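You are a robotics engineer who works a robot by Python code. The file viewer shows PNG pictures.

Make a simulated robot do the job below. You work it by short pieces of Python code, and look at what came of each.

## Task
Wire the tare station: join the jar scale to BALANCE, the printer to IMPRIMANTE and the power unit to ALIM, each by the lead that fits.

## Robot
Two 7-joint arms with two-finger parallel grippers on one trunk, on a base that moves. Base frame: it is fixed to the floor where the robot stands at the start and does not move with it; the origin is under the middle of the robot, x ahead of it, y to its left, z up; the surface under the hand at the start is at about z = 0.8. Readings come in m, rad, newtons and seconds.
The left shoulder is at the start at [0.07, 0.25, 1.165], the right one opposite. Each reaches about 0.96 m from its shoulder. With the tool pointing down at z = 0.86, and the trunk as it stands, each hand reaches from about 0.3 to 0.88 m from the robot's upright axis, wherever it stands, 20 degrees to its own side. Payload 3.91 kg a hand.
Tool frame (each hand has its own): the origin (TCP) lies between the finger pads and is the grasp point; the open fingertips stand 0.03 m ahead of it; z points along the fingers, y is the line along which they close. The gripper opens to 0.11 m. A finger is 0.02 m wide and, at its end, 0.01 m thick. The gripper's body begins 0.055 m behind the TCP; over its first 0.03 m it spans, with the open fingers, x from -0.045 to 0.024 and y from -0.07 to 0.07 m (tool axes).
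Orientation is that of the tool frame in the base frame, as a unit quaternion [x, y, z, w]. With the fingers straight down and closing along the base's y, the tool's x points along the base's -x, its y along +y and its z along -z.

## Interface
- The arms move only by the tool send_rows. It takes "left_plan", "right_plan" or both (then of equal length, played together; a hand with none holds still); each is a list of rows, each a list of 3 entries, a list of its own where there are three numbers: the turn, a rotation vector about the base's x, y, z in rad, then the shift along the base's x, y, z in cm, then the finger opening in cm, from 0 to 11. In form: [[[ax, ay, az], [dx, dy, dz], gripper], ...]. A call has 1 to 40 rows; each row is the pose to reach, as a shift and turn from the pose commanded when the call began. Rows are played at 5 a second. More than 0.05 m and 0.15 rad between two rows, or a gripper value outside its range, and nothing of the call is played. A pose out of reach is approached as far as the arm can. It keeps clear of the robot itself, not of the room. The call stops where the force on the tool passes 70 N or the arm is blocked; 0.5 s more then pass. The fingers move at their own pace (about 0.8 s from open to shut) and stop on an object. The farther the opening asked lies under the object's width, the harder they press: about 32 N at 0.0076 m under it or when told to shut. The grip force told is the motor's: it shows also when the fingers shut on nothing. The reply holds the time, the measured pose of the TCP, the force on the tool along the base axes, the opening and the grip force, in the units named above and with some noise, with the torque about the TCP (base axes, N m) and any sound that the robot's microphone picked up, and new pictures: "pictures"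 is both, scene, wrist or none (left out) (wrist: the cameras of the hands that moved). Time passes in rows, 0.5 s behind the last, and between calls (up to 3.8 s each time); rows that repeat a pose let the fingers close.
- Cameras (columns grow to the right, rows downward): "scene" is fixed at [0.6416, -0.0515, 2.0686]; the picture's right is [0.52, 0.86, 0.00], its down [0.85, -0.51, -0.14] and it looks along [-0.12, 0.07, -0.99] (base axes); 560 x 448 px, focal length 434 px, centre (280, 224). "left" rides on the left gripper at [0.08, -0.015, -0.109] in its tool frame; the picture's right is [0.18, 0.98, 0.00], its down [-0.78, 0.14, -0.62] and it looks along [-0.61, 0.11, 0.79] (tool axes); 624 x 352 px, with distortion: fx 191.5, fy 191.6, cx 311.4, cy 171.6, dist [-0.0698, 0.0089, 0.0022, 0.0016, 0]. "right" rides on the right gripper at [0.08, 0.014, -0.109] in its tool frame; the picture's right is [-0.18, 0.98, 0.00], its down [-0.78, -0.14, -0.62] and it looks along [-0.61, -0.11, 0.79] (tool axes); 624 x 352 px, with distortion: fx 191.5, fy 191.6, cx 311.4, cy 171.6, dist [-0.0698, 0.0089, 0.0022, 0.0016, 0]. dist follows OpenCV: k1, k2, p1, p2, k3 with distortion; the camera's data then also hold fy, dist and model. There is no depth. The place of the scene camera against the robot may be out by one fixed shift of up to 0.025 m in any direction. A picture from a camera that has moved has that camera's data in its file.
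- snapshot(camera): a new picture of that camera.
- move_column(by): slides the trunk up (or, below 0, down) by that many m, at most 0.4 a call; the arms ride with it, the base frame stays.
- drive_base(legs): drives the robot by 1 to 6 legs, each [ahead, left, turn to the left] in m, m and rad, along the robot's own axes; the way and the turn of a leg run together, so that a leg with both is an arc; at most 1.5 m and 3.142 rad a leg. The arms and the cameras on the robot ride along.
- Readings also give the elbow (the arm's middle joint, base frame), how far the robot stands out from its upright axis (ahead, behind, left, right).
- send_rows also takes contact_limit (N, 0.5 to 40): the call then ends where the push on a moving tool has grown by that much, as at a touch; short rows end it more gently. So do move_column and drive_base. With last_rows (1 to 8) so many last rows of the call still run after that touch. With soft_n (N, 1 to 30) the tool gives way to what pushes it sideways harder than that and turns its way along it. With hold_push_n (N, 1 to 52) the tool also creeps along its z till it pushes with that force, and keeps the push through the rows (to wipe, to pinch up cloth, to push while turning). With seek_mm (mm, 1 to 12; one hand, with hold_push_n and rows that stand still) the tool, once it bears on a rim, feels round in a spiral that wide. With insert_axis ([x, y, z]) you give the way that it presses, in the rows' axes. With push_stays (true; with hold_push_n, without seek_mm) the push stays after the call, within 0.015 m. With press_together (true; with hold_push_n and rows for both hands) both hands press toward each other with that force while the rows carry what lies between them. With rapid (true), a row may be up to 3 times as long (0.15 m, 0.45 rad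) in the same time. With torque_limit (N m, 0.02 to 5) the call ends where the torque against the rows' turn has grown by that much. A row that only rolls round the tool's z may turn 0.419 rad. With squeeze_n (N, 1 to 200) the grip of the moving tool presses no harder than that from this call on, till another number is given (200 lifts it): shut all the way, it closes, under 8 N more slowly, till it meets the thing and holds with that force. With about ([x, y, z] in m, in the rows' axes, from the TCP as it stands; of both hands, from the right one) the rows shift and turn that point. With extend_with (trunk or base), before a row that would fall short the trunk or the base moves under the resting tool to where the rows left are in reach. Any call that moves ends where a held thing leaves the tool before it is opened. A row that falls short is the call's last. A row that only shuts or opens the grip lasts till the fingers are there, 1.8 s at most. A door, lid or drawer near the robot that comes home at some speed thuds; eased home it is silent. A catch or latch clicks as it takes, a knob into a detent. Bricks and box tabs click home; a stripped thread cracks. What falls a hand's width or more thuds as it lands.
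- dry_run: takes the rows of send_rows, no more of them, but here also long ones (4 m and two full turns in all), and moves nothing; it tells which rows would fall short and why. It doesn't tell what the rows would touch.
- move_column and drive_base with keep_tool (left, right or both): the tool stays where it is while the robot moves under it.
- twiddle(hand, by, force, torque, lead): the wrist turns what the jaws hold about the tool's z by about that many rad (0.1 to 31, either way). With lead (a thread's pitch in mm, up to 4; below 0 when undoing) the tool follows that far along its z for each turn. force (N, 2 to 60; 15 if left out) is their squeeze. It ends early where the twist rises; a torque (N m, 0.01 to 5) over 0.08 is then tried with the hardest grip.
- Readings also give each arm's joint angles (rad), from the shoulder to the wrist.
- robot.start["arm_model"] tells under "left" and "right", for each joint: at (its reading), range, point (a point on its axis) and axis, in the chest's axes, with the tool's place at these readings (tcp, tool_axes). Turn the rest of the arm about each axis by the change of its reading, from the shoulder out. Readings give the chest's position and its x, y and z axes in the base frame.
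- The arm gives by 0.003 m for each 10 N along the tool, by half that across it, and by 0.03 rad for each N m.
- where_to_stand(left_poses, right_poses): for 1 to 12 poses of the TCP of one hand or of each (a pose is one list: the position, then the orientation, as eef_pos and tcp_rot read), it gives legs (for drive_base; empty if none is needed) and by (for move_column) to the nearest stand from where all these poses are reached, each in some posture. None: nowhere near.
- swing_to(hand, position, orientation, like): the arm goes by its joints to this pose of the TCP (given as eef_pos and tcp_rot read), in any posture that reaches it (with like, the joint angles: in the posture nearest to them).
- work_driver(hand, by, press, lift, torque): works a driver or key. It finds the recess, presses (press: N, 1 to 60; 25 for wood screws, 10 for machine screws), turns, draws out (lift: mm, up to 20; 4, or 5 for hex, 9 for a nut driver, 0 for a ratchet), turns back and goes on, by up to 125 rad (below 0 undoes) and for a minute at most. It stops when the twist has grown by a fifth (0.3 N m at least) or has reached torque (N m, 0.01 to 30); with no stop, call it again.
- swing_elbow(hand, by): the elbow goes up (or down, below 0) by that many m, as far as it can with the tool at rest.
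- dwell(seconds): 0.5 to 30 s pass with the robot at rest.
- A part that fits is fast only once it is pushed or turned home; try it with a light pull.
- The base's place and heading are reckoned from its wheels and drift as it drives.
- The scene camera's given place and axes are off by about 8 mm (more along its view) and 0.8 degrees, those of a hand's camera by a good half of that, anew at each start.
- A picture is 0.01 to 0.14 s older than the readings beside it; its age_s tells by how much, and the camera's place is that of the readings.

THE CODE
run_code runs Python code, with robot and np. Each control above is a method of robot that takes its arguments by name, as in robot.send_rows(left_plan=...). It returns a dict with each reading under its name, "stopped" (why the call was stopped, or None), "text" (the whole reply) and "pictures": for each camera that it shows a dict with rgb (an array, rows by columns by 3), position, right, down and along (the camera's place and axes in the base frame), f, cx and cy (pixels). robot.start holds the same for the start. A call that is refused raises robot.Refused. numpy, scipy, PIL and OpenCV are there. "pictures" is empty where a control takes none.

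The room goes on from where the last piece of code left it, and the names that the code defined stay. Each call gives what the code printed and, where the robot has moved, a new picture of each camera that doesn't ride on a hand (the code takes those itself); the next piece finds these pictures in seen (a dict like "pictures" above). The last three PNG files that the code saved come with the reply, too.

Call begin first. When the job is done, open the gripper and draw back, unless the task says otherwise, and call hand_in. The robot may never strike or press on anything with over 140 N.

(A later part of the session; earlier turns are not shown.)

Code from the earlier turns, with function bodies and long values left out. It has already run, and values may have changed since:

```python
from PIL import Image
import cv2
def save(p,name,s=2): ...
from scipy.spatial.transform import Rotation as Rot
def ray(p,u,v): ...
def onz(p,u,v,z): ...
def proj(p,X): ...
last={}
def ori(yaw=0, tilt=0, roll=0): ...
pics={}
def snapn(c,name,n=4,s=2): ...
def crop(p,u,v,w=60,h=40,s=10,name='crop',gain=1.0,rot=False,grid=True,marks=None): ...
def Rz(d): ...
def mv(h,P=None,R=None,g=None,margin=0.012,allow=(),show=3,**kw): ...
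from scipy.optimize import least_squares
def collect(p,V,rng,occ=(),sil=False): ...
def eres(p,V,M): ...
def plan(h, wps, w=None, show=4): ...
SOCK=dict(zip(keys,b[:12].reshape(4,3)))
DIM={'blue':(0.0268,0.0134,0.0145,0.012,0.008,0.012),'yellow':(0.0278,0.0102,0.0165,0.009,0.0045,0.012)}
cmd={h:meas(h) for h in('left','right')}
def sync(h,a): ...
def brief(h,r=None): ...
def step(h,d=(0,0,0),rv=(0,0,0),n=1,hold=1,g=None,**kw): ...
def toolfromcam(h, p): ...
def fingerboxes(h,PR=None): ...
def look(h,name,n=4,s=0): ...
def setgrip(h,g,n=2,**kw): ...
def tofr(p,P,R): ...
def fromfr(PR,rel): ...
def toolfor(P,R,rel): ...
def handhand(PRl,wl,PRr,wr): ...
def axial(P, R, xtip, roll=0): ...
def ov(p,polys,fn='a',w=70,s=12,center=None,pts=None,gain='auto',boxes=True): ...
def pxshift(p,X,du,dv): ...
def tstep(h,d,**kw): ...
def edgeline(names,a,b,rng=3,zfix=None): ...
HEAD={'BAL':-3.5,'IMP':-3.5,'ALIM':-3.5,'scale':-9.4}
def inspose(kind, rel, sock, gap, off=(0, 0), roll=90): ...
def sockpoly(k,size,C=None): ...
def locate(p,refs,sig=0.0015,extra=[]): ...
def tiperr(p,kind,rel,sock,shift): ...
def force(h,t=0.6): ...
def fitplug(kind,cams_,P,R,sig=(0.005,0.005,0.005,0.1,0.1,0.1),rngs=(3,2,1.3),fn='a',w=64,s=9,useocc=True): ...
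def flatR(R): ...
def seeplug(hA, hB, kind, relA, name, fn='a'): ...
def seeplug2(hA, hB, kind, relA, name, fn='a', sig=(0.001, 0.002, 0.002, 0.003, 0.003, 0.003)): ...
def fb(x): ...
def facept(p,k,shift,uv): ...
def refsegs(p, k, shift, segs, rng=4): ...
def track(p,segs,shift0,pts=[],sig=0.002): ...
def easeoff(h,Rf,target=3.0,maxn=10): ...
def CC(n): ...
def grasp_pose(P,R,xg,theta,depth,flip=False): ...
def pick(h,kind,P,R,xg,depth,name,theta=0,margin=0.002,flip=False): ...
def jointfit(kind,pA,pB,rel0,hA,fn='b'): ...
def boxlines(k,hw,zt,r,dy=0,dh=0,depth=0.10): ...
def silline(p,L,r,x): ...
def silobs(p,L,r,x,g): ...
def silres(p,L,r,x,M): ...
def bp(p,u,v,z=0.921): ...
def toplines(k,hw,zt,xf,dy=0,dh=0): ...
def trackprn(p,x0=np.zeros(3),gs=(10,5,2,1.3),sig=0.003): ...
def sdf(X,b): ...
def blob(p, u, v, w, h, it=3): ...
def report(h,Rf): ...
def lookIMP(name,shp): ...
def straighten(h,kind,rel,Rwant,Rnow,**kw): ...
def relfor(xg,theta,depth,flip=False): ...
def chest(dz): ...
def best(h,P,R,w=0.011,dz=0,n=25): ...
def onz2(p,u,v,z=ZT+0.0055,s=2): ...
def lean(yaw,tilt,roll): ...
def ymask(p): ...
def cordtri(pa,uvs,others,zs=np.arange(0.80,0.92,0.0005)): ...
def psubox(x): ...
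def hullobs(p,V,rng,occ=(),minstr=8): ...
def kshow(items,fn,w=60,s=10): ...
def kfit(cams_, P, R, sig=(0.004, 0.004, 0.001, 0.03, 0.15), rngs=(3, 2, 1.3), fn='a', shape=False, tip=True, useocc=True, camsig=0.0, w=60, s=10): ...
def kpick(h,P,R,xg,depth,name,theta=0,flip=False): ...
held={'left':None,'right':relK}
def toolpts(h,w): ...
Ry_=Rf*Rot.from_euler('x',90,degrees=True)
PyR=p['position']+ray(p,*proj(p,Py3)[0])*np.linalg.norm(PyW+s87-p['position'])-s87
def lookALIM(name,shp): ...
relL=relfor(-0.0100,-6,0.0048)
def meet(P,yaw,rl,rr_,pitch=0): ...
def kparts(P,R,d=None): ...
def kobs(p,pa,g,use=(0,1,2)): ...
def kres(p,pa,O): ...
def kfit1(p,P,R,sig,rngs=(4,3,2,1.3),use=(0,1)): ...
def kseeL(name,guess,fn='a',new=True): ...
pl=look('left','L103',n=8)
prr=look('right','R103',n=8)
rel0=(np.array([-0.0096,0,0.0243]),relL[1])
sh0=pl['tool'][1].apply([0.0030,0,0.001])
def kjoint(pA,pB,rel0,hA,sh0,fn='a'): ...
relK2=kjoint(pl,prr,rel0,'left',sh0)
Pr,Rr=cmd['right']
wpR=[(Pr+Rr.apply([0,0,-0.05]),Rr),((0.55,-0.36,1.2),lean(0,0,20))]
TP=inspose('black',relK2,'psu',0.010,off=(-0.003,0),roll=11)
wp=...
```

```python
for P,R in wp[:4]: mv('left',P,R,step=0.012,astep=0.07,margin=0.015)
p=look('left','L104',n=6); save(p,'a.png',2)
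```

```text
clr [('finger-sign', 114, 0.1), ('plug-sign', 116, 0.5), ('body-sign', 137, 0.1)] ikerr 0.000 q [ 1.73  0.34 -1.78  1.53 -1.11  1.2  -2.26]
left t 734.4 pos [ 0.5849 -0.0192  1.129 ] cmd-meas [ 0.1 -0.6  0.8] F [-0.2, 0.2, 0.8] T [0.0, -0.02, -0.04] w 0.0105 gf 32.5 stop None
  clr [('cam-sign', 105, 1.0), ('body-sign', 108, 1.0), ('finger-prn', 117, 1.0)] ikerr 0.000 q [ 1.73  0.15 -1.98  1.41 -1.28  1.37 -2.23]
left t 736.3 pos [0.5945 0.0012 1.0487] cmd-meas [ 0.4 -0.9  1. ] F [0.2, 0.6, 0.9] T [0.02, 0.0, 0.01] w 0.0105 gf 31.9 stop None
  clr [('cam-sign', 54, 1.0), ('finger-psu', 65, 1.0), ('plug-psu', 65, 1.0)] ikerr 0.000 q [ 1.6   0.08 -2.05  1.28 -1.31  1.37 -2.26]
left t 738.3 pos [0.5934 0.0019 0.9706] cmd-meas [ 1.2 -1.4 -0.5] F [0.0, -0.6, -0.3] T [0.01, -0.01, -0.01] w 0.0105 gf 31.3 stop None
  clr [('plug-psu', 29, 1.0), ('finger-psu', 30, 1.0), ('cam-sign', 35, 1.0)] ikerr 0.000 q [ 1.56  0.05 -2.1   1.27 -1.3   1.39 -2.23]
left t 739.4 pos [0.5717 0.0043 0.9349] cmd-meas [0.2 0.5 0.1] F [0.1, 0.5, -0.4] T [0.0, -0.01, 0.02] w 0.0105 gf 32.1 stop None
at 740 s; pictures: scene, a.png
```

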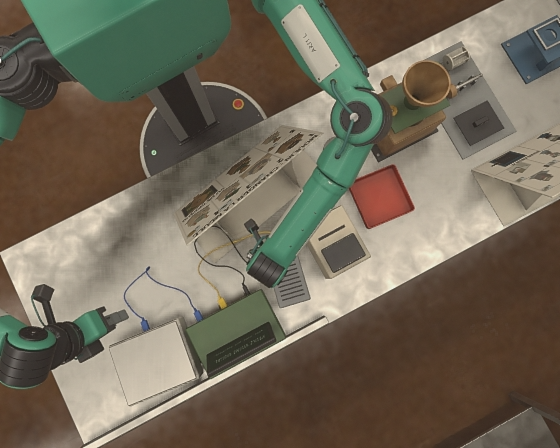

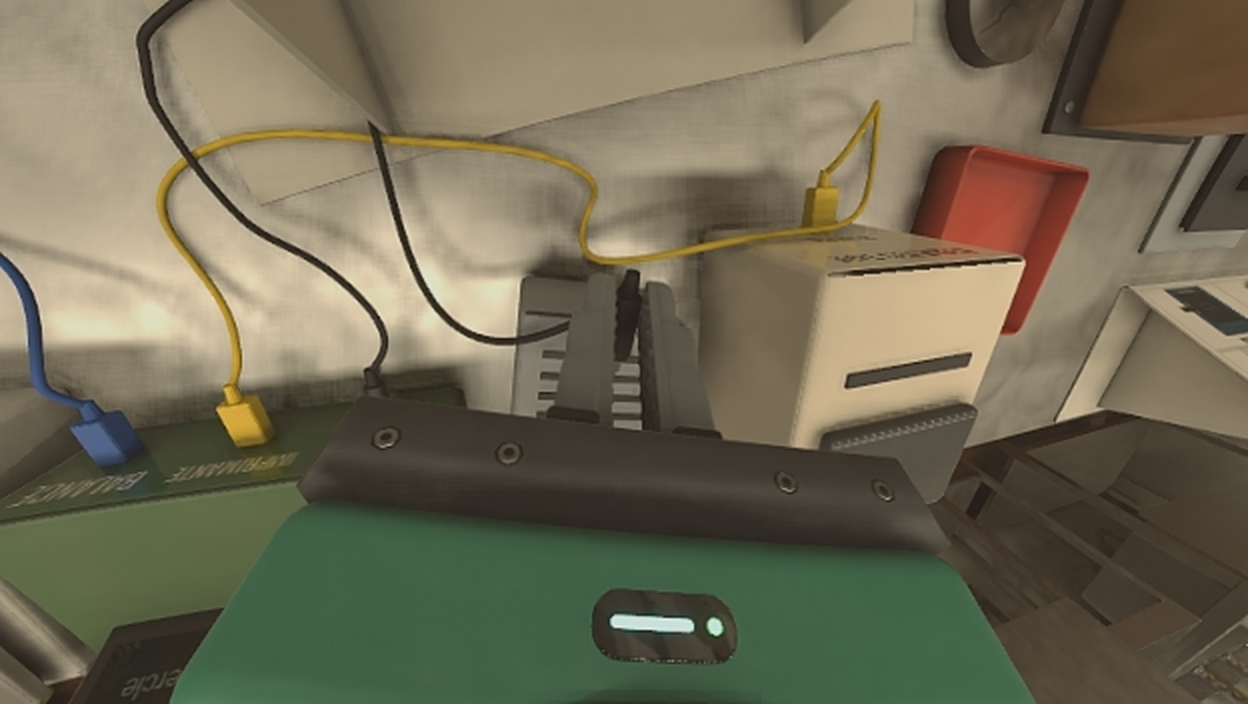

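```python
mv('left',*wp[4],step=0.006,astep=0.04,margin=0.008,contact_limit=4)
p=look('left','L105',n=4); save(p,'a.png',2)
mv('left',*wp[5],step=0.005,astep=0.03,margin=0.008,contact_limit=4)
p=look('left','L106',n=6); save(p,'b.png',2)
```

```text
clr [('plug-psu', 12, 1.0), ('cam-sign', 22, 1.0), ('finger-psu', 27, 0.3)] ikerr 0.000 q [ 1.53  0.06 -2.11  1.31 -1.31  1.37 -2.2 ]
left t 741.6 pos [0.5476 0.0113 0.9093] cmd-meas [ 0.3 -1.   0.5] F [0.2, -0.3, 0.5] T [0.0, -0.01, -0.02] w 0.0105 gf 31.9 stop None
  clr [('plug-psu', 12, 0.3), ('cam-sign', 18, 1.0), ('finger-psu', 30, 1.0)] ikerr 0.000 q [ 1.51  0.07 -2.15  1.36 -1.41  1.27 -2.13]
left t 743.9 pos [0.5417 0.0129 0.8856] cmd-meas [ 0.2 -0.7 -0.5] F [0.8, 0.5, -0.5] T [0.03, -0.03, -0.01] w 0.0105 gf 31.6 stop None
at 744 s; pictures: scene, a.png, b.png
```

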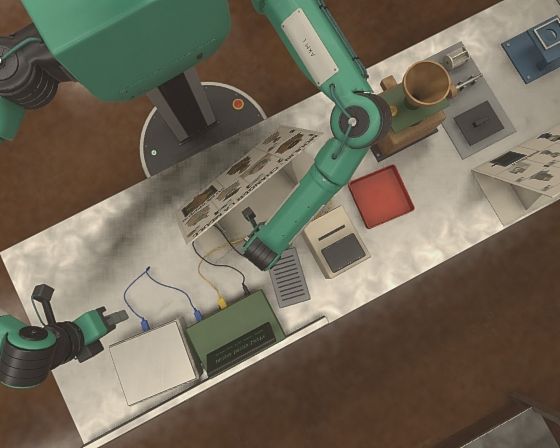

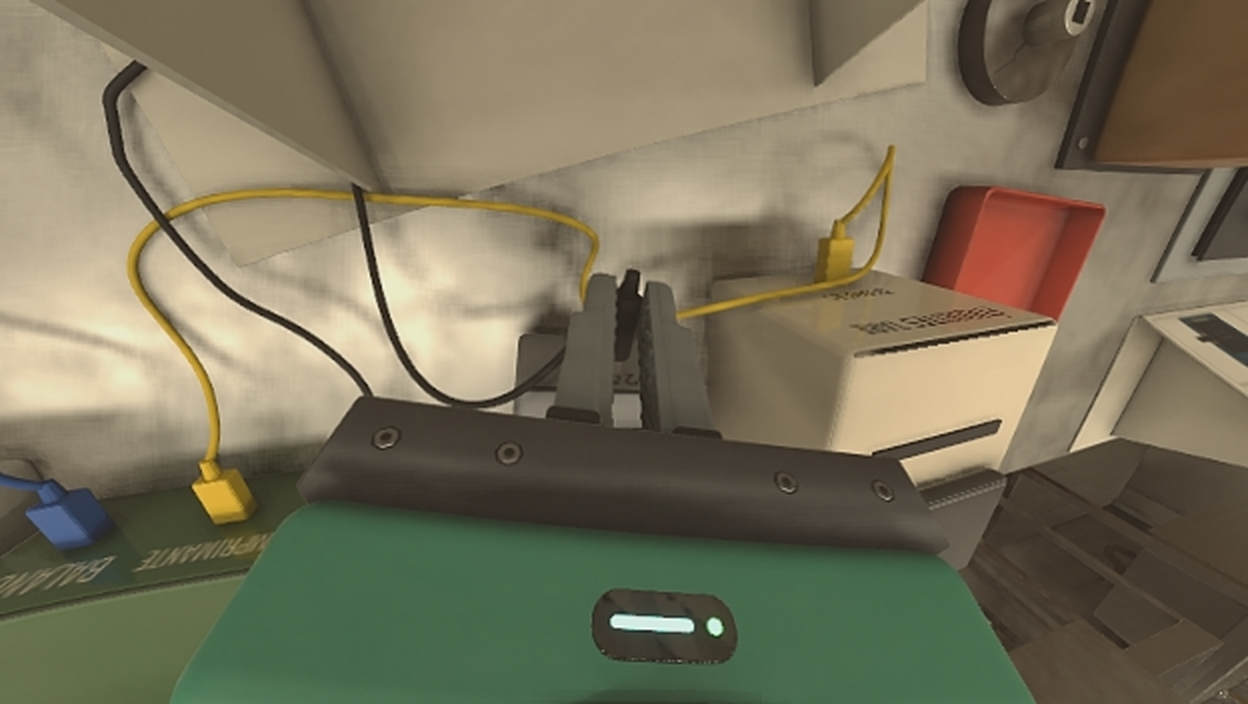

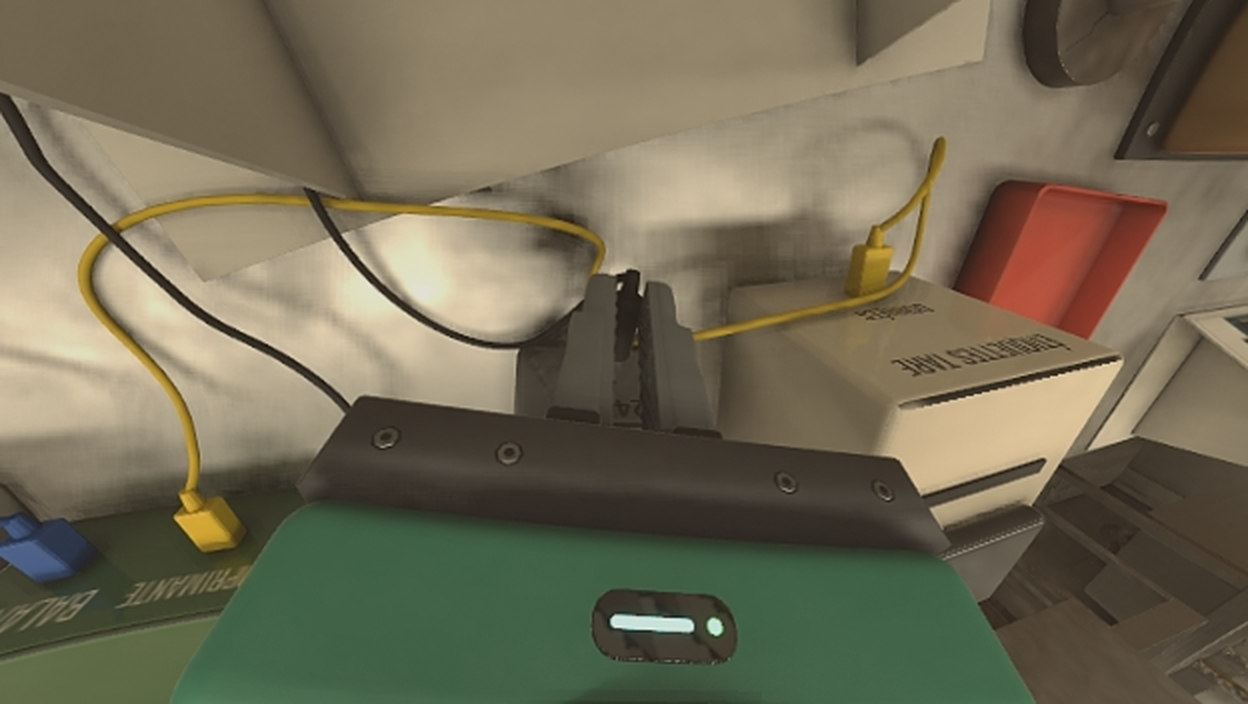

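```python
TP=inspose('black',relK2,'psu',0.011,off=(-0.004,0.0),roll=11)
mv('left',*TP,step=0.004,astep=0.025,margin=0.006,contact_limit=4)
p=look('left','L107',n=8); save(p,'b.png',2)
Rp=Rz(HEAD['psu'])
def circ(k,s_,r=0.0028): return SOCK[k]+s_+Rz(HEAD[k]).apply([[0,r*np.cos(t),r*np.sin(t)] for t in np.linspace(0,6.28,20)])
ov(p,kparts(*fromfr(p['tool'],relK2))[::2]+[circ('psu',np.zeros(3))],'a',w=60,s=15,center=SOCK['psu']+[-0.012,0,0])
tiperr(p,'black',relK2,'psu',np.zeros(3))
```

```text
clr [('plug-psu', 10, 1.0), ('cam-sign', 19, 0.5), ('body-prn', 21, 1.0)] ikerr 0.000 q [ 1.52  0.06 -2.21  1.4  -1.49  1.16 -2.06]
left t 745.7 pos [0.5434 0.0108 0.8657] cmd-meas [-0.4  0.2 -0.2] F [0.5, 0.0, 0.4] T [-0.02, 0.0, 0.0] w 0.0105 gf 31.9 stop None
 tip vs socket mm (fwd,left,up) [-11.5  -5.4   0.8] axis [ 1.     0.002 -0.   ] wide [ 0.001 -0.196  0.981]
at 746 s; pictures: scene, b.png, a.png
```

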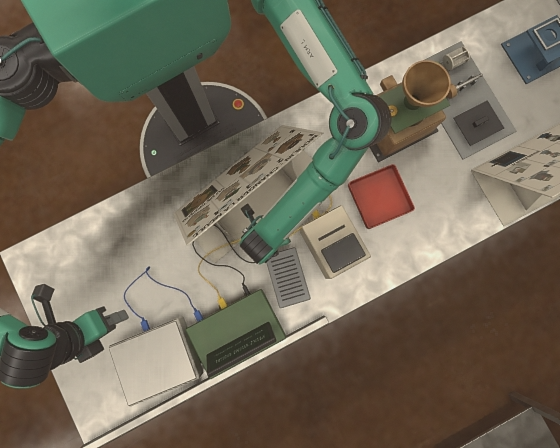

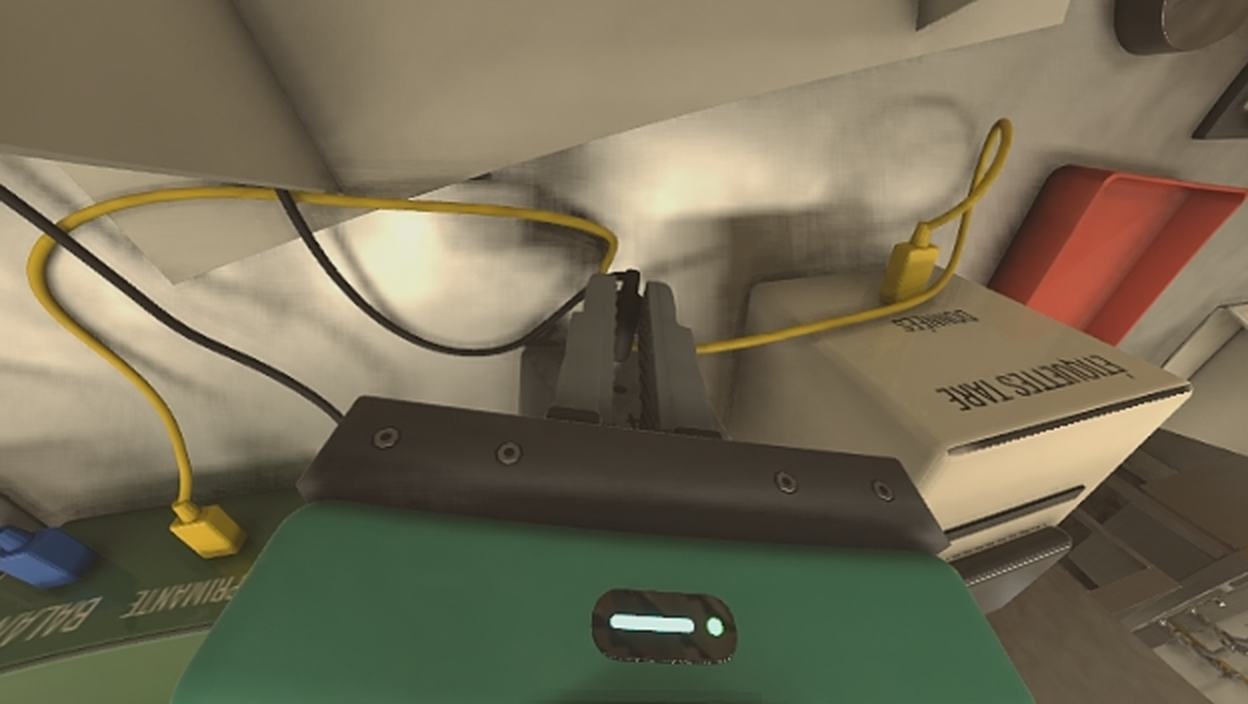

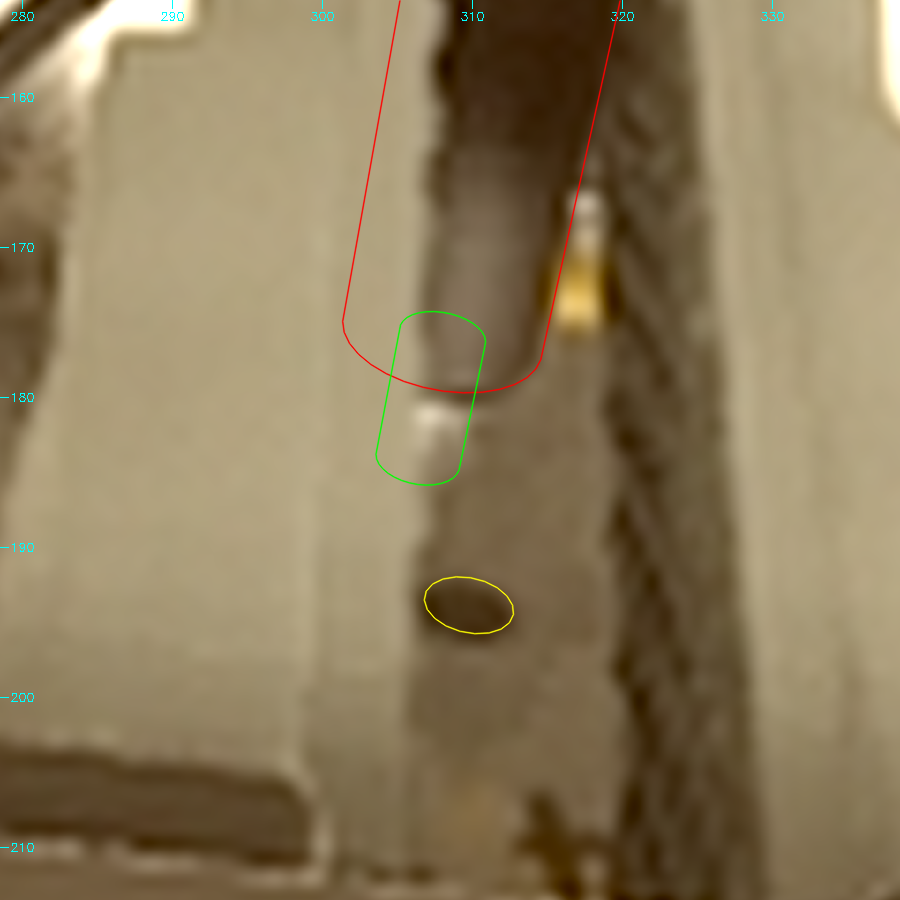

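```python
Rpr=Rz(HEAD['prn']); RyP=Rpr*Rot.from_euler('x',90,degrees=True); PyP=SOCK['prn']+Rpr.apply([-DIM['yellow'][0]/2-0.001,0,0])
def plugrefs(p,sh_=np.zeros(3),fn=None):
    a,_=fitplug('yellow',[p],PyP+sh_,RyP,sig=(0.002,0.002,0.002,0.003,0.003,0.003),fn=fn,useocc=False)
    b,_=fitplug('yellow',[p],PyR+[-0.0005,-0.0015,0]+sh_,Ry_,sig=(0.002,0.002,0.002,0.003,0.003,0.003),fn=None,useocc=False)
    return proj(p,a)[0],proj(p,b)[0]
obs={}
for n in ('L77c','L78c','L104c','L105c','L106c','L107c'): obs[n]=list(plugrefs(pics[n],fn='a' if n=='L107c' else None))+[None]
obs['L77c'][2]=np.array([302.69,145.1]); obs['L78c'][2]=np.array([300.63,177.67]); obs['L107c'][2]=blob(p,309.6,194.2,7,8)
X0=np.array([PyP,PyR+[-0.0005,-0.0015,0],SOCK['psu']]); N=list(obs)
def fun(x):
    X=X0+x[:9].reshape(3,3); S=x[9:].reshape(-1,6); e=[]
    for n,s_ in zip(N,S):
        q=pics[n]; c=q['position']
        for k in range(3):
            if obs[n][k] is not None: e.append((proj(q,c+Rot.from_rotvec(s_[3:]).apply(X[k]+s_[:3]-c))[0]-obs[n][k])/0.25)
    return np.r_[np.ravel(e),x[:9]/0.003,(X[:2,2]-X[2,2])/0.0005,np.ravel(S/[0.0008,0.0008,0.0008,0.002,0.002,0.002])]
s_=least_squares(fun,np.zeros(9+6*len(N)),x_scale=0.001); x=s_.x; print((x[:9]*1000).round(1),round(s_.cost,1)); print((x[9:].reshape(-1,6)*1000).round(1))
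XR=X0+x[:9].reshape(3,3); S=x[-6:]; c=p['position']
Xs=c+Rot.from_rotvec(S[3:]).apply(XR[2]+S[:3]-c); s107=Xs-SOCK['psu']; print(s107*1000); e=tiperr(p,'black',relK2,'psu',s107)
```

```text
fit d(mm) [ 0.7 -1.   0. ] rot [-0.  0.  0.] n [57] rms px 0.25
fit d(mm) [ 0.1 -0.1  1.6] rot [-0.  0. -0.] n [76] rms px 0.26
fit d(mm) [ 1.8 -1.   1.2] rot [-0.  0.  0.] n [65] rms px 0.33
fit d(mm) [ 0.5 -1.3  0.8] rot [-0.  0. -0.] n [77] rms px 0.37
fit d(mm) [ 0.7 -1.3  0.7] rot [0. 0. 0.] n [52] rms px 0.28
fit d(mm) [ 1.3 -0.5  0.3] rot [-0.  0. -0.] n [69] rms px 0.3
fit d(mm) [ 1.3 -1.3  0.8] rot [-0.  0.  0.] n [56] rms px 0.32
fit d(mm) [ 0.6 -0.7  1.2] rot [-0.  0. -0.] n [74] rms px 0.36
fit d(mm) [ 0.1 -0.8 -0.6] rot [-0.  0.  0.] n [68] rms px 0.37
fit d(mm) [ 0.6 -2.   0.1] rot [ 0.  0. -0.] n [74] rms px 0.27
fit d(mm) [ 1.4 -0.5  0.4] rot [-0.  0.  0.] n [73] rms px 0.32
fit d(mm) [ 0.6 -0.9  1.5] rot [ 0.  0. -0.] n [78] rms px 0.32
 blob 309.56 194.41 size 5.6 3.6
[ 0.7 -1.4 -0.   0.4 -0.7 -0.7  0.2  0.2  0.1] 6.8
[[-0.4 -0.1  0.9 -0.7 -0.  -1. ]
 [ 0.5 -0.1 -0.8  0.1 -0.  -1.7]
 [ 0.3  0.  -0.2 -0.8 -0.5  2.5]
 [ 0.1 -0.3 -0.1 -0.6 -0.2 -0.4]
 [-0.5  0.8 -0.2  1.6  0.8  1.2]
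 [-0.  -0.5  0.3  1.1  0.1 -0.7]]
[ 0.2332 -0.1984  0.4045]
 tip vs socket mm (fwd,left,up) [-11.8  -5.2   0.4] axis [ 1.     0.002 -0.   ] wide [ 0.001 -0.196  0.981]
at 746 s; pictures: a.png
```

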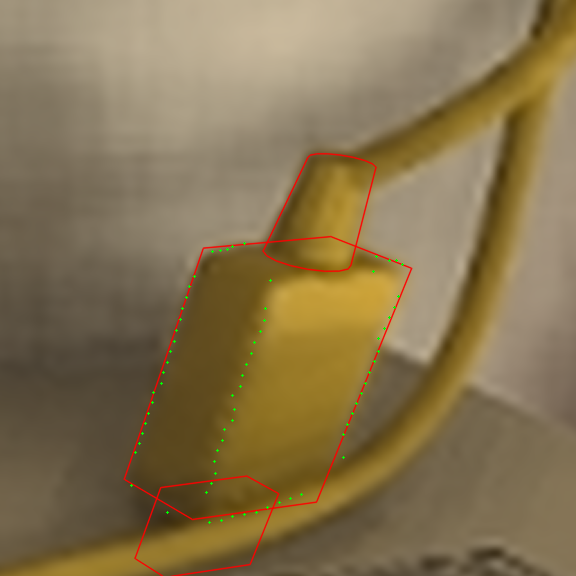

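```python
refP=[p['position']+ray(p,*obs['L107c'][k])*np.linalg.norm(XR[k]+S[:3]-c)-s107 for k in (0,1)]
def lookPSU(name,shp):
    p=look('left',name,n=6); a,b=plugrefs(p,shp)
    s_=locate(p,[],sig=0.0015,extra=[(refP[0]+shp,a),(refP[1]+shp,b)])+shp
    e=tiperr(p,'black',relK2,'psu',s_)
    ov(p,kparts(*fromfr(p['tool'],relK2))[::2]+[circ('psu',s_)],'a',w=50,s=15,center=SOCK['psu']+[-0.012,0,0])
    return s_,e
Sref=snapn('scene','S108',8)
step('left',Rp.apply([0.0073,0.0052,-0.0004]),n=4,contact_limit=4); brief('left')
s108,e=lookPSU('L108',s107)
```

```text
left t 747.5 pos [0.5512 0.013  0.8645] cmd-meas [0.2 1.2 0.6] F [0.3, 0.6, 0.9] T [0.03, -0.01, -0.03] w 0.0105 gf 31.8 stop None
fit d(mm) [ 1.1 -0.7  0.2] rot [-0.  0.  0.] n [79] rms px 0.39
fit d(mm) [ 0.3 -1.   1.8] rot [0. 0. 0.] n [76] rms px 0.33
 world shift mm [-0.1 -0.3  0.4] res px [-0.02 -0.05  0.02  0.04]
 tip vs socket mm (fwd,left,up) [-4.8  0.5 -1.6] axis [ 1.     0.001 -0.001] wide [ 0.001 -0.195  0.981]
at 748 s; pictures: scene, S108.png, a.png
```

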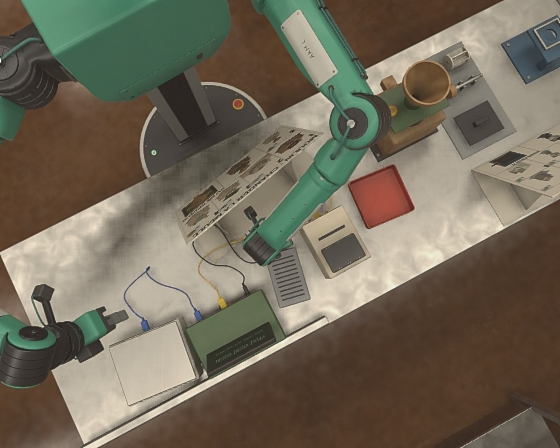

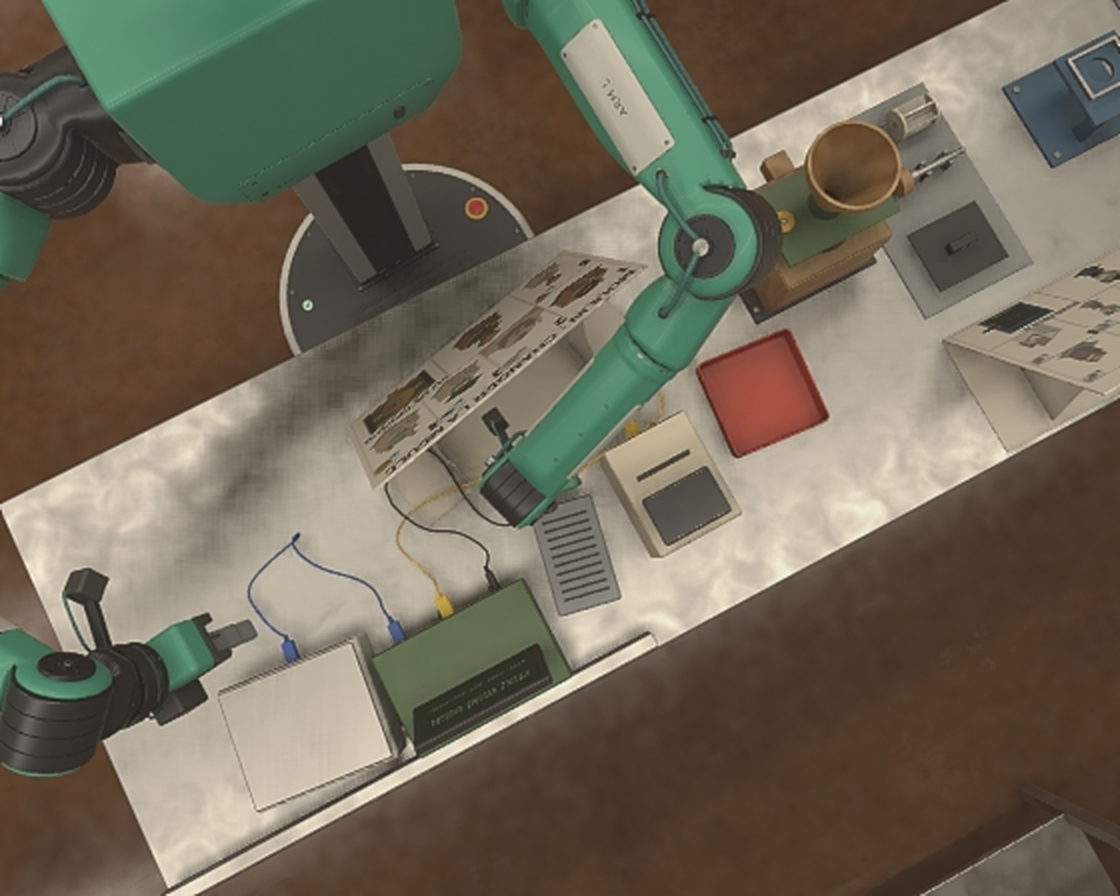

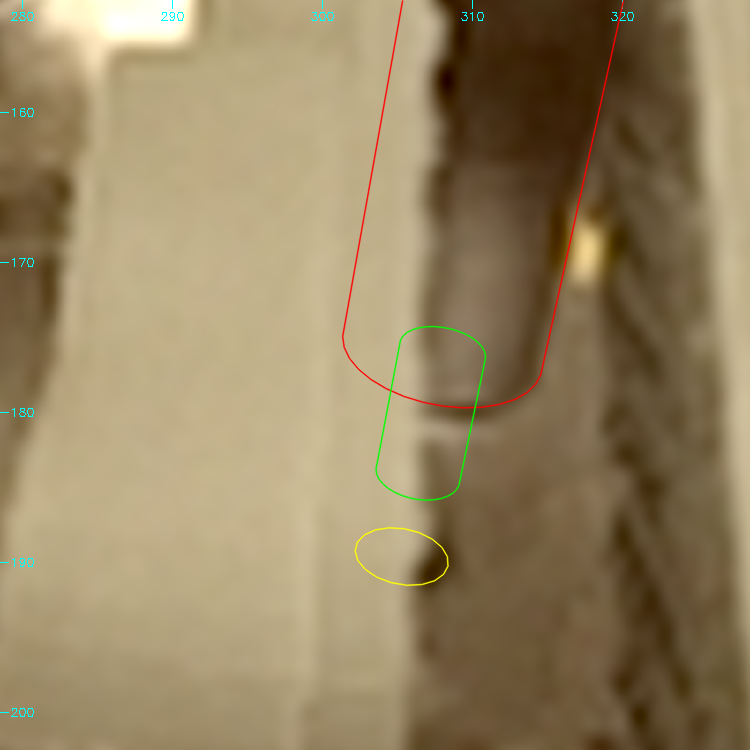

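```python
step('left',Rp.apply([0.0005,-0.0005,0.0012]),n=2,contact_limit=4); brief('left')
s109,e=lookPSU('L109',s107)
```

```text
left t 748.9 pos [0.5518 0.0127 0.8659] cmd-meas [-0.1  0.9  0.4] F [0.2, -0.3, -0.4] T [-0.06, 0.03, 0.0] w 0.0105 gf 32.0 stop None
fit d(mm) [ 0.6 -1.2 -0.1] rot [-0.  0.  0.] n [75] rms px 0.32
fit d(mm) [ 0.1 -1.6  1.1] rot [ 0.  0. -0.] n [80] rms px 0.28
 world shift mm [-0.4  0.4 -0.3] res px [ 0.02  0.08 -0.03 -0.07]
 tip vs socket mm (fwd,left,up) [-4.3 -0.5  0.4] axis [ 1.     0.002 -0.001] wide [ 0.001 -0.194  0.981]
at 749 s; pictures: scene, a.png
```

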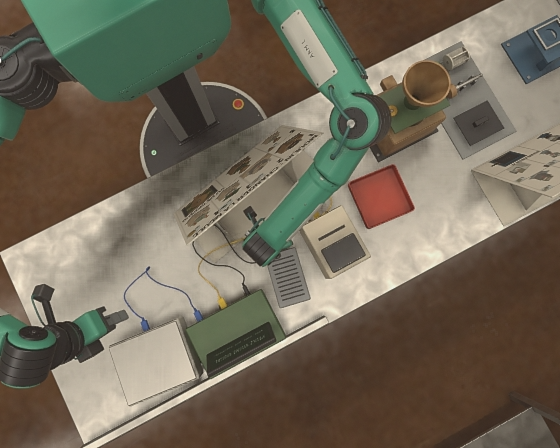

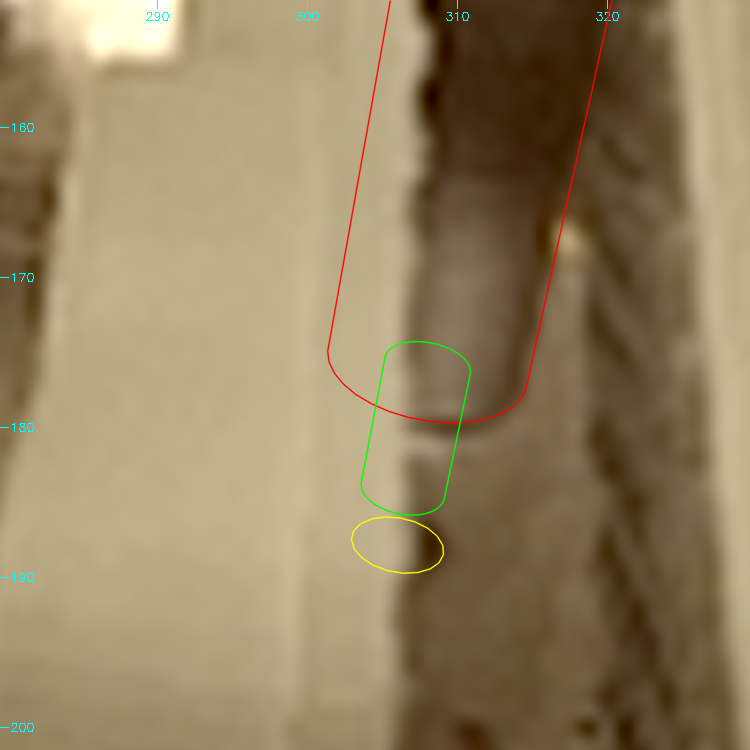

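```python
def psushift(name):
    q=snapn('scene',name,6,0)
    A=np.asarray(Sref['rgb'],np.float32).mean(2)[272:312,268:314]; B=np.asarray(q['rgb'],np.float32).mean(2)[272:312,268:314]
    W=np.eye(2,3,dtype=np.float32); cc,W=cv2.findTransformECC(A,B,W,cv2.MOTION_TRANSLATION,(3,100,1e-6),None,3)
    d=onz(q,290+W[0,2],290+W[1,2],0.872)-onz(q,290,290,0.872); print(' psu moved mm',(d*1000).round(1)); return d
step('left',Rp.apply([0.001,0.0003,-0.0004]),n=1,contact_limit=4)
step('left',Rp.apply([0.008,0,0]),n=8,contact_limit=5); brief('left'); report('left',Rp)
s110,e=lookPSU('L110',s107); d=psushift('S110')
```

```text
left t 752.3 pos [0.5579 0.0115 0.866 ] cmd-meas [0. 0. 0.] F [-1.2, 0.9, -0.7] T [0.05, 0.02, 0.02] w 0.0105 gf 32.0 stop stopped in row 9 (left hand): the force on the tool changed by as much as was asked; the commanded pose now lies on the row's line, as far along as the tool got
  F(fwd,left,up) [-1.2  1.8  0.6] T [0.03 0.05 0.02]
fit d(mm) [-0.3 -0.8 -0. ] rot [-0.  0.  0.] n [75] rms px 0.37
fit d(mm) [-0.3 -2.3  0.7] rot [ 0.  0. -0.] n [84] rms px 0.29
 world shift mm [-0.9  1.2 -0.6] res px [-0.01  0.01 -0.01  0.01]
 tip vs socket mm (fwd,left,up) [ 1.9 -0.1 -0.1] axis [ 1.     0.004 -0.008] wide [ 0.008 -0.196  0.981]
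 psu moved mm [ 0. -0.  0.]
at 753 s; pictures: scene, a.png
```

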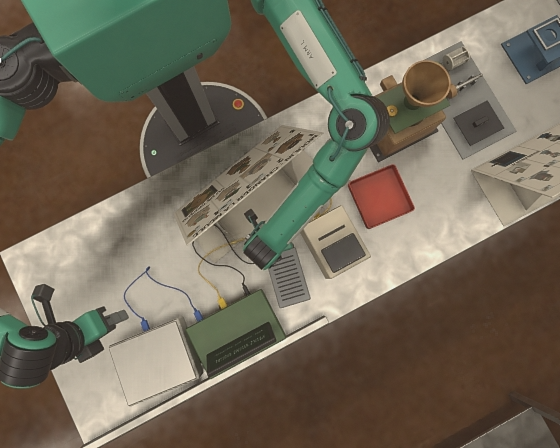

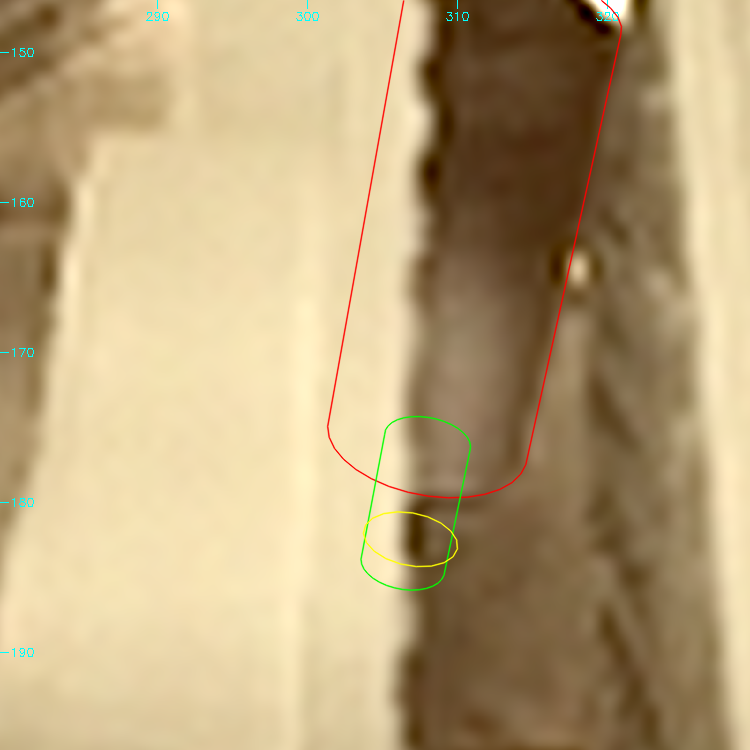

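```python
r=step('left',Rp.apply([0.012,0.0003,0]),n=12,contact_limit=15); brief('left'); report('left',Rp)
s111,e=lookPSU('L111',s107); d=psushift('S111')
```

```text
left t 756.2 pos [0.5654 0.012  0.8648] cmd-meas [0. 0. 0.] F [-10.4, 2.7, 4.0] T [0.1, 0.17, 0.09] w 0.0105 gf 32.7 stop None
   >> heard: snap
  F(fwd,left,up) [-10.8   0.4   3.3] T [0.05 0.19 0.09]
fit d(mm) [ 2.  -1.7 -0.4] rot [-0.  0.  0.] n [75] rms px 0.4
fit d(mm) [ 1.8 -0.7  1.4] rot [ 0.  0. -0.] n [88] rms px 0.3
 world shift mm [ 1.1 -0.3  0.3] res px [ 0.18  0.48 -0.19 -0.5 ]
 tip vs socket mm (fwd,left,up) [ 8.7  0.1 -0.3] axis [ 1.     0.004 -0.015] wide [ 0.016 -0.195  0.981]
 psu moved mm [-0.1 -0.4  0. ]
at 757 s; pictures: scene, a.png
```

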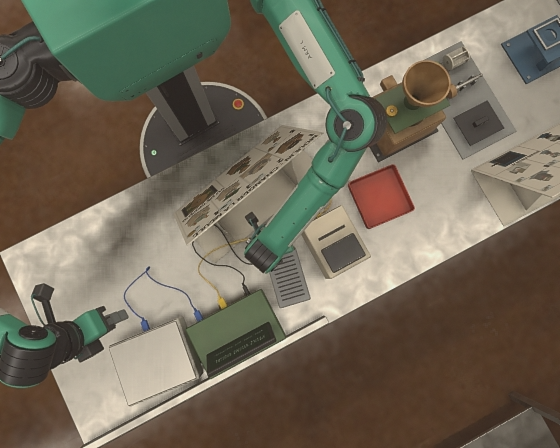

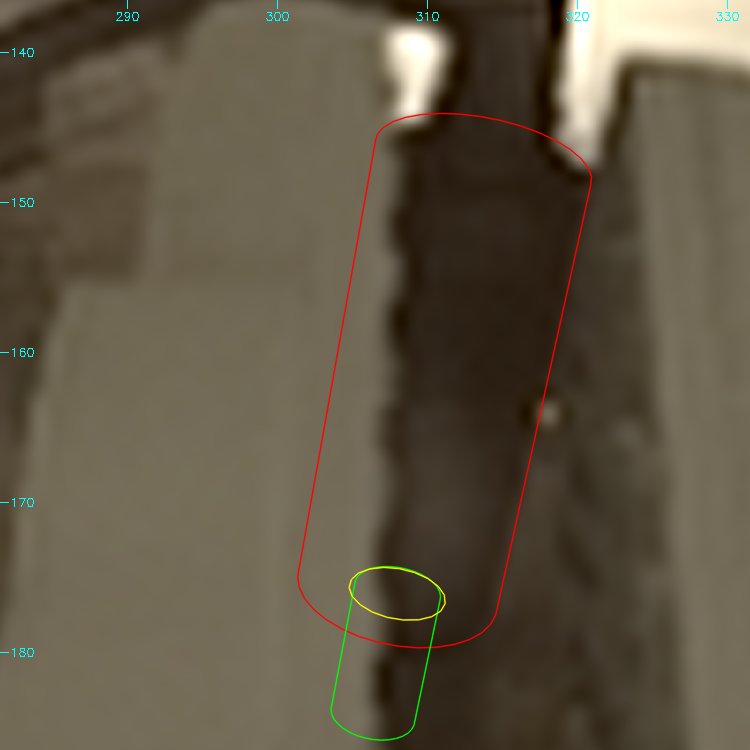

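```python
f=easeoff('left',Rp,target=2.0)
s112,e=lookPSU('L112',s107); report('left',Rp); d=psushift('S112')
```

```text
F [-9.9  0.8  2.5]
  F [-5.6  1.6  0.9]
  F [-2.6  0.5  1.2]
  F [ 0.8 -1.7 -0.2]
  F [ 5.  -2.5 -1. ]
fit d(mm) [ 0.8 -0.8  0.1] rot [-0.  0.  0.] n [77] rms px 0.35
fit d(mm) [ 0.8 -1.3  1.1] rot [ 0.  0. -0.] n [89] rms px 0.32
 world shift mm [0.1 0.4 0. ] res px [ 0.09  0.27 -0.11 -0.27]
 tip vs socket mm (fwd,left,up) [ 8.4 -0.2 -0.2] axis [ 1.     0.002 -0.002] wide [ 0.003 -0.194  0.981]
  F(fwd,left,up) [ 4.3 -1.8 -0.1] T [-0.07 -0.08 -0.06]
 psu moved mm [ 0.1 -0.1  0. ]
at 763 s; pictures: scene, a.png
```

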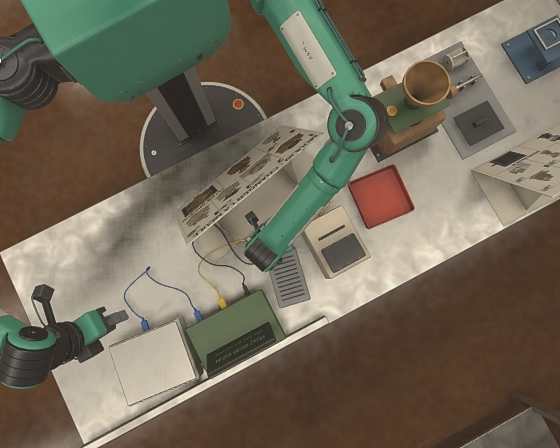

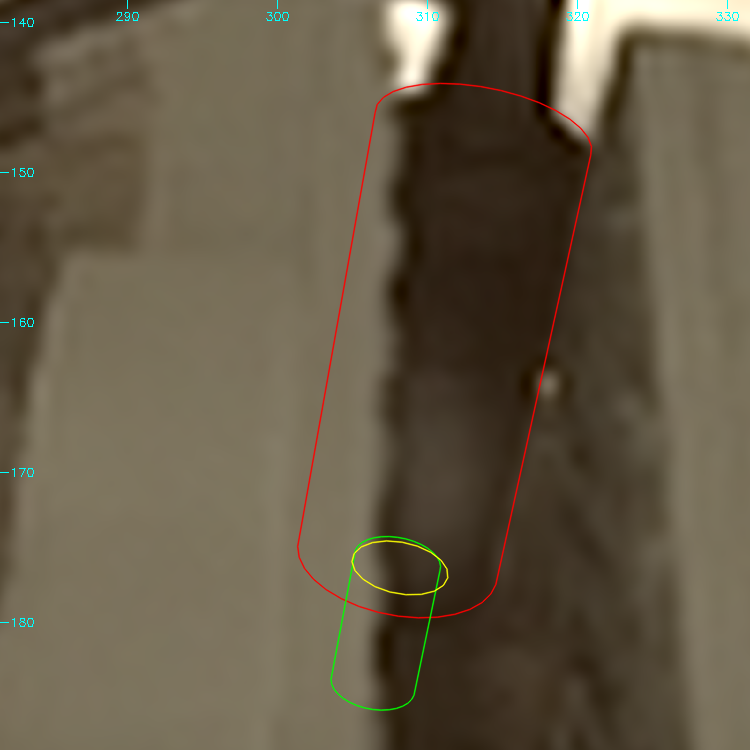

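```python
step('left',Rp.apply([0.0025,0,0]),n=2); brief('left'); report('left',Rp)
setgrip('left',2.6,4); held['left']=None; sync('left',1); brief('left')
P,R=cmd['left']
mv('left',P+R.apply([0.002,0,-0.02]),R,step=0.005,margin=0.004,contact_limit=4)
p=look('left','L113',n=6); save(p,'b.png',2); crop(p,312,160,130,100,9,'a',gain='auto')
```

```text
left t 764.1 pos [0.5652 0.0122 0.8646] cmd-meas [ 1.4 -0.4 -0.1] F [-4.7, -0.5, 0.0] T [-0.02, 0.07, -0.01] w 0.0105 gf 31.9 stop None
  F(fwd,left,up) [-2.8 -1.9  0.3] T [-0.03  0.08 -0.01]
left t 766.8 pos [0.5654 0.0116 0.8647] cmd-meas [0. 0. 0.] F [0.9, -0.6, 0.4] T [-0.01, 0.02, -0.02] w 0.026 gf 0.0 stop None
  clr [('finger-psu', 5, 0.5), ('body-prn', 26, 0.5), ('cam-sign', 31, 1.0)] ikerr 0.000 q [ 1.53  0.05 -2.17  1.33 -1.45  1.21 -2.13]
left t 768.2 pos [0.5649 0.0066 0.8868] cmd-meas [ 0.2  0.8 -1.8] F [0.1, 0.0, -0.2] T [0.02, -0.05, 0.0] w 0.026 gf 0.1 stop None
at 769 s; pictures: scene, b.png, a.png
```

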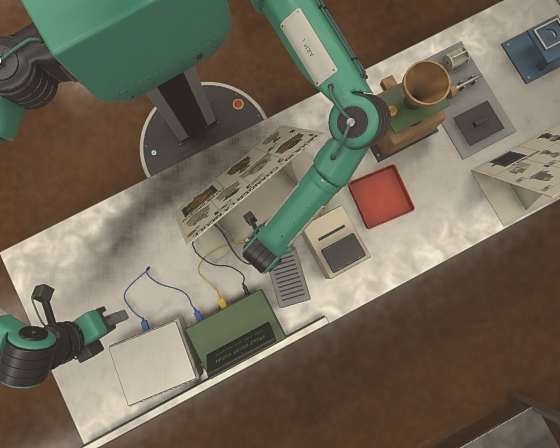

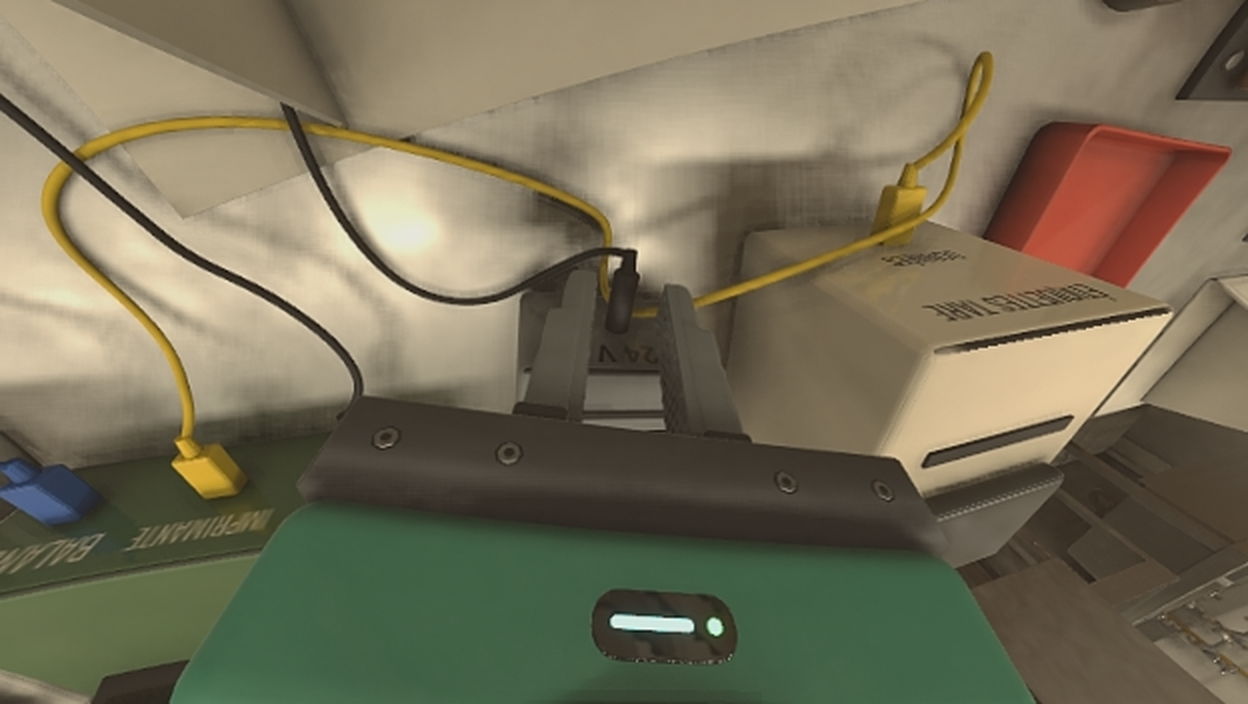

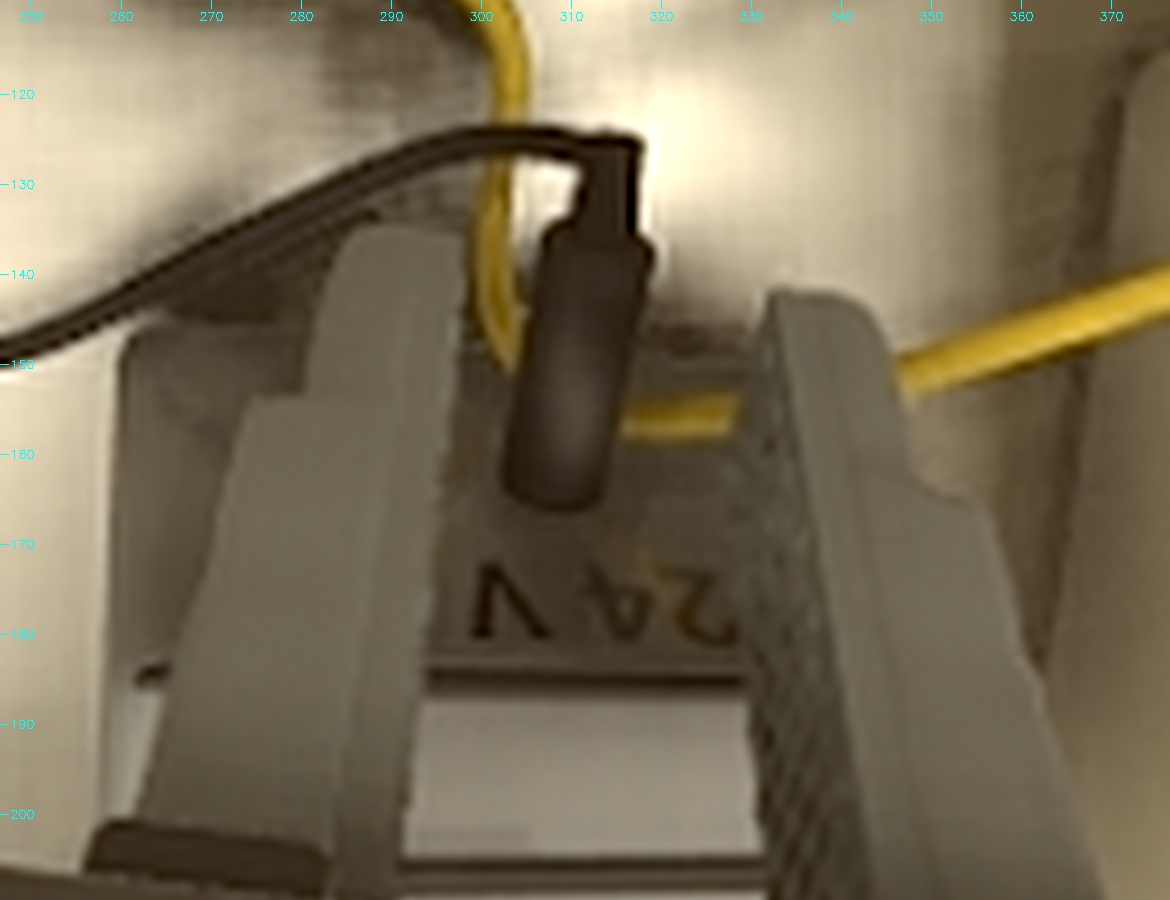

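```python
wp=[((0.566,0.004,0.915),lean(-14.9,-10,11)),((0.595,0.0,0.97),lean(-14.9,-12,8)),((0.60,0.06,1.02),lean(-10,-20,0))]
plan('left',wp)
mv('left',*wp[0],step=0.006,margin=0.004,contact_limit=4)
for P,R in wp[1:]: mv('left',P,R,step=0.012,astep=0.06,margin=0.012)
p=look('left','L114',n=8); print(p['position']); save(p,'b.png',2)
Image.fromarray(np.hstack([crop(p,*proj(p,SOCK[k]+[-0.012,0,0])[0],60,60,11,None,gain='auto') for k in ('psu','prn')])).save('a.png')
```

```text
[0.566 0.004 0.915] [('finger-psu', 9, 0.3), ('cam-sign', 20, 1.0), ('body-prn', 44, 0.3), ('finger-prn', 51, 0.3)] e0.000 [ 1.56  0.06 -2.14  1.34 -1.39  1.27 -2.15]
[0.595 0.    0.97 ] [('finger-psu', 18, 0.2), ('cam-sign', 25, 0.2), ('finger-prn', 54, 0.2), ('body-prn', 68, 0.2)] e0.000 [ 1.61  0.07 -2.06  1.28 -1.3   1.36 -2.27]
[0.6  0.06 1.02] [('finger-prn', 51, 0.6), ('cam-sign', 63, 0.1), ('finger-psu', 71, 0.1), ('body-disp', 107, 0.1)] e0.000 [ 1.64  0.25 -1.98  1.31 -1.13  1.45 -2.37]
  clr [('finger-psu', 9, 0.3), ('cam-sign', 20, 1.0), ('body-prn', 44, 0.3)] ikerr 0.000 q [ 1.56  0.06 -2.14  1.34 -1.39  1.27 -2.15]
left t 770.5 pos [0.5666 0.0026 0.9146] cmd-meas [-0.5  1.   0.3] F [-0.7, 0.5, 0.7] T [-0.03, -0.01, 0.02] w 0.026 gf 0.0 stop None
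  clr [('finger-psu', 18, 0.2), ('cam-sign', 25, 0.2), ('finger-prn', 54, 0.2)] ikerr 0.000 q [ 1.61  0.07 -2.06  1.28 -1.3   1.36 -2.27]
left t 772.2 pos [ 0.5947 -0.      0.9722] cmd-meas [ 0.2  0.  -1.6] F [-0.3, 0.3, -0.1] T [0.0, -0.02, 0.01] w 0.026 gf 0.1 stop None
  clr [('finger-prn', 51, 0.6), ('cam-sign', 63, 0.1), ('finger-psu', 72, 0.1)] ikerr 0.000 q [ 1.64  0.26 -1.97  1.32 -1.14  1.46 -2.36]
left t 774.1 pos [0.5991 0.0584 1.0209] cmd-meas [ 0.7  1.2 -0.7] F [-0.6, 0.2, -0.1] T [0.0, 0.02, 0.01] w 0.026 gf 0.1 stop None
[0.5575 0.0512 1.1448]
at 775 s; pictures: scene, b.png, a.png
```

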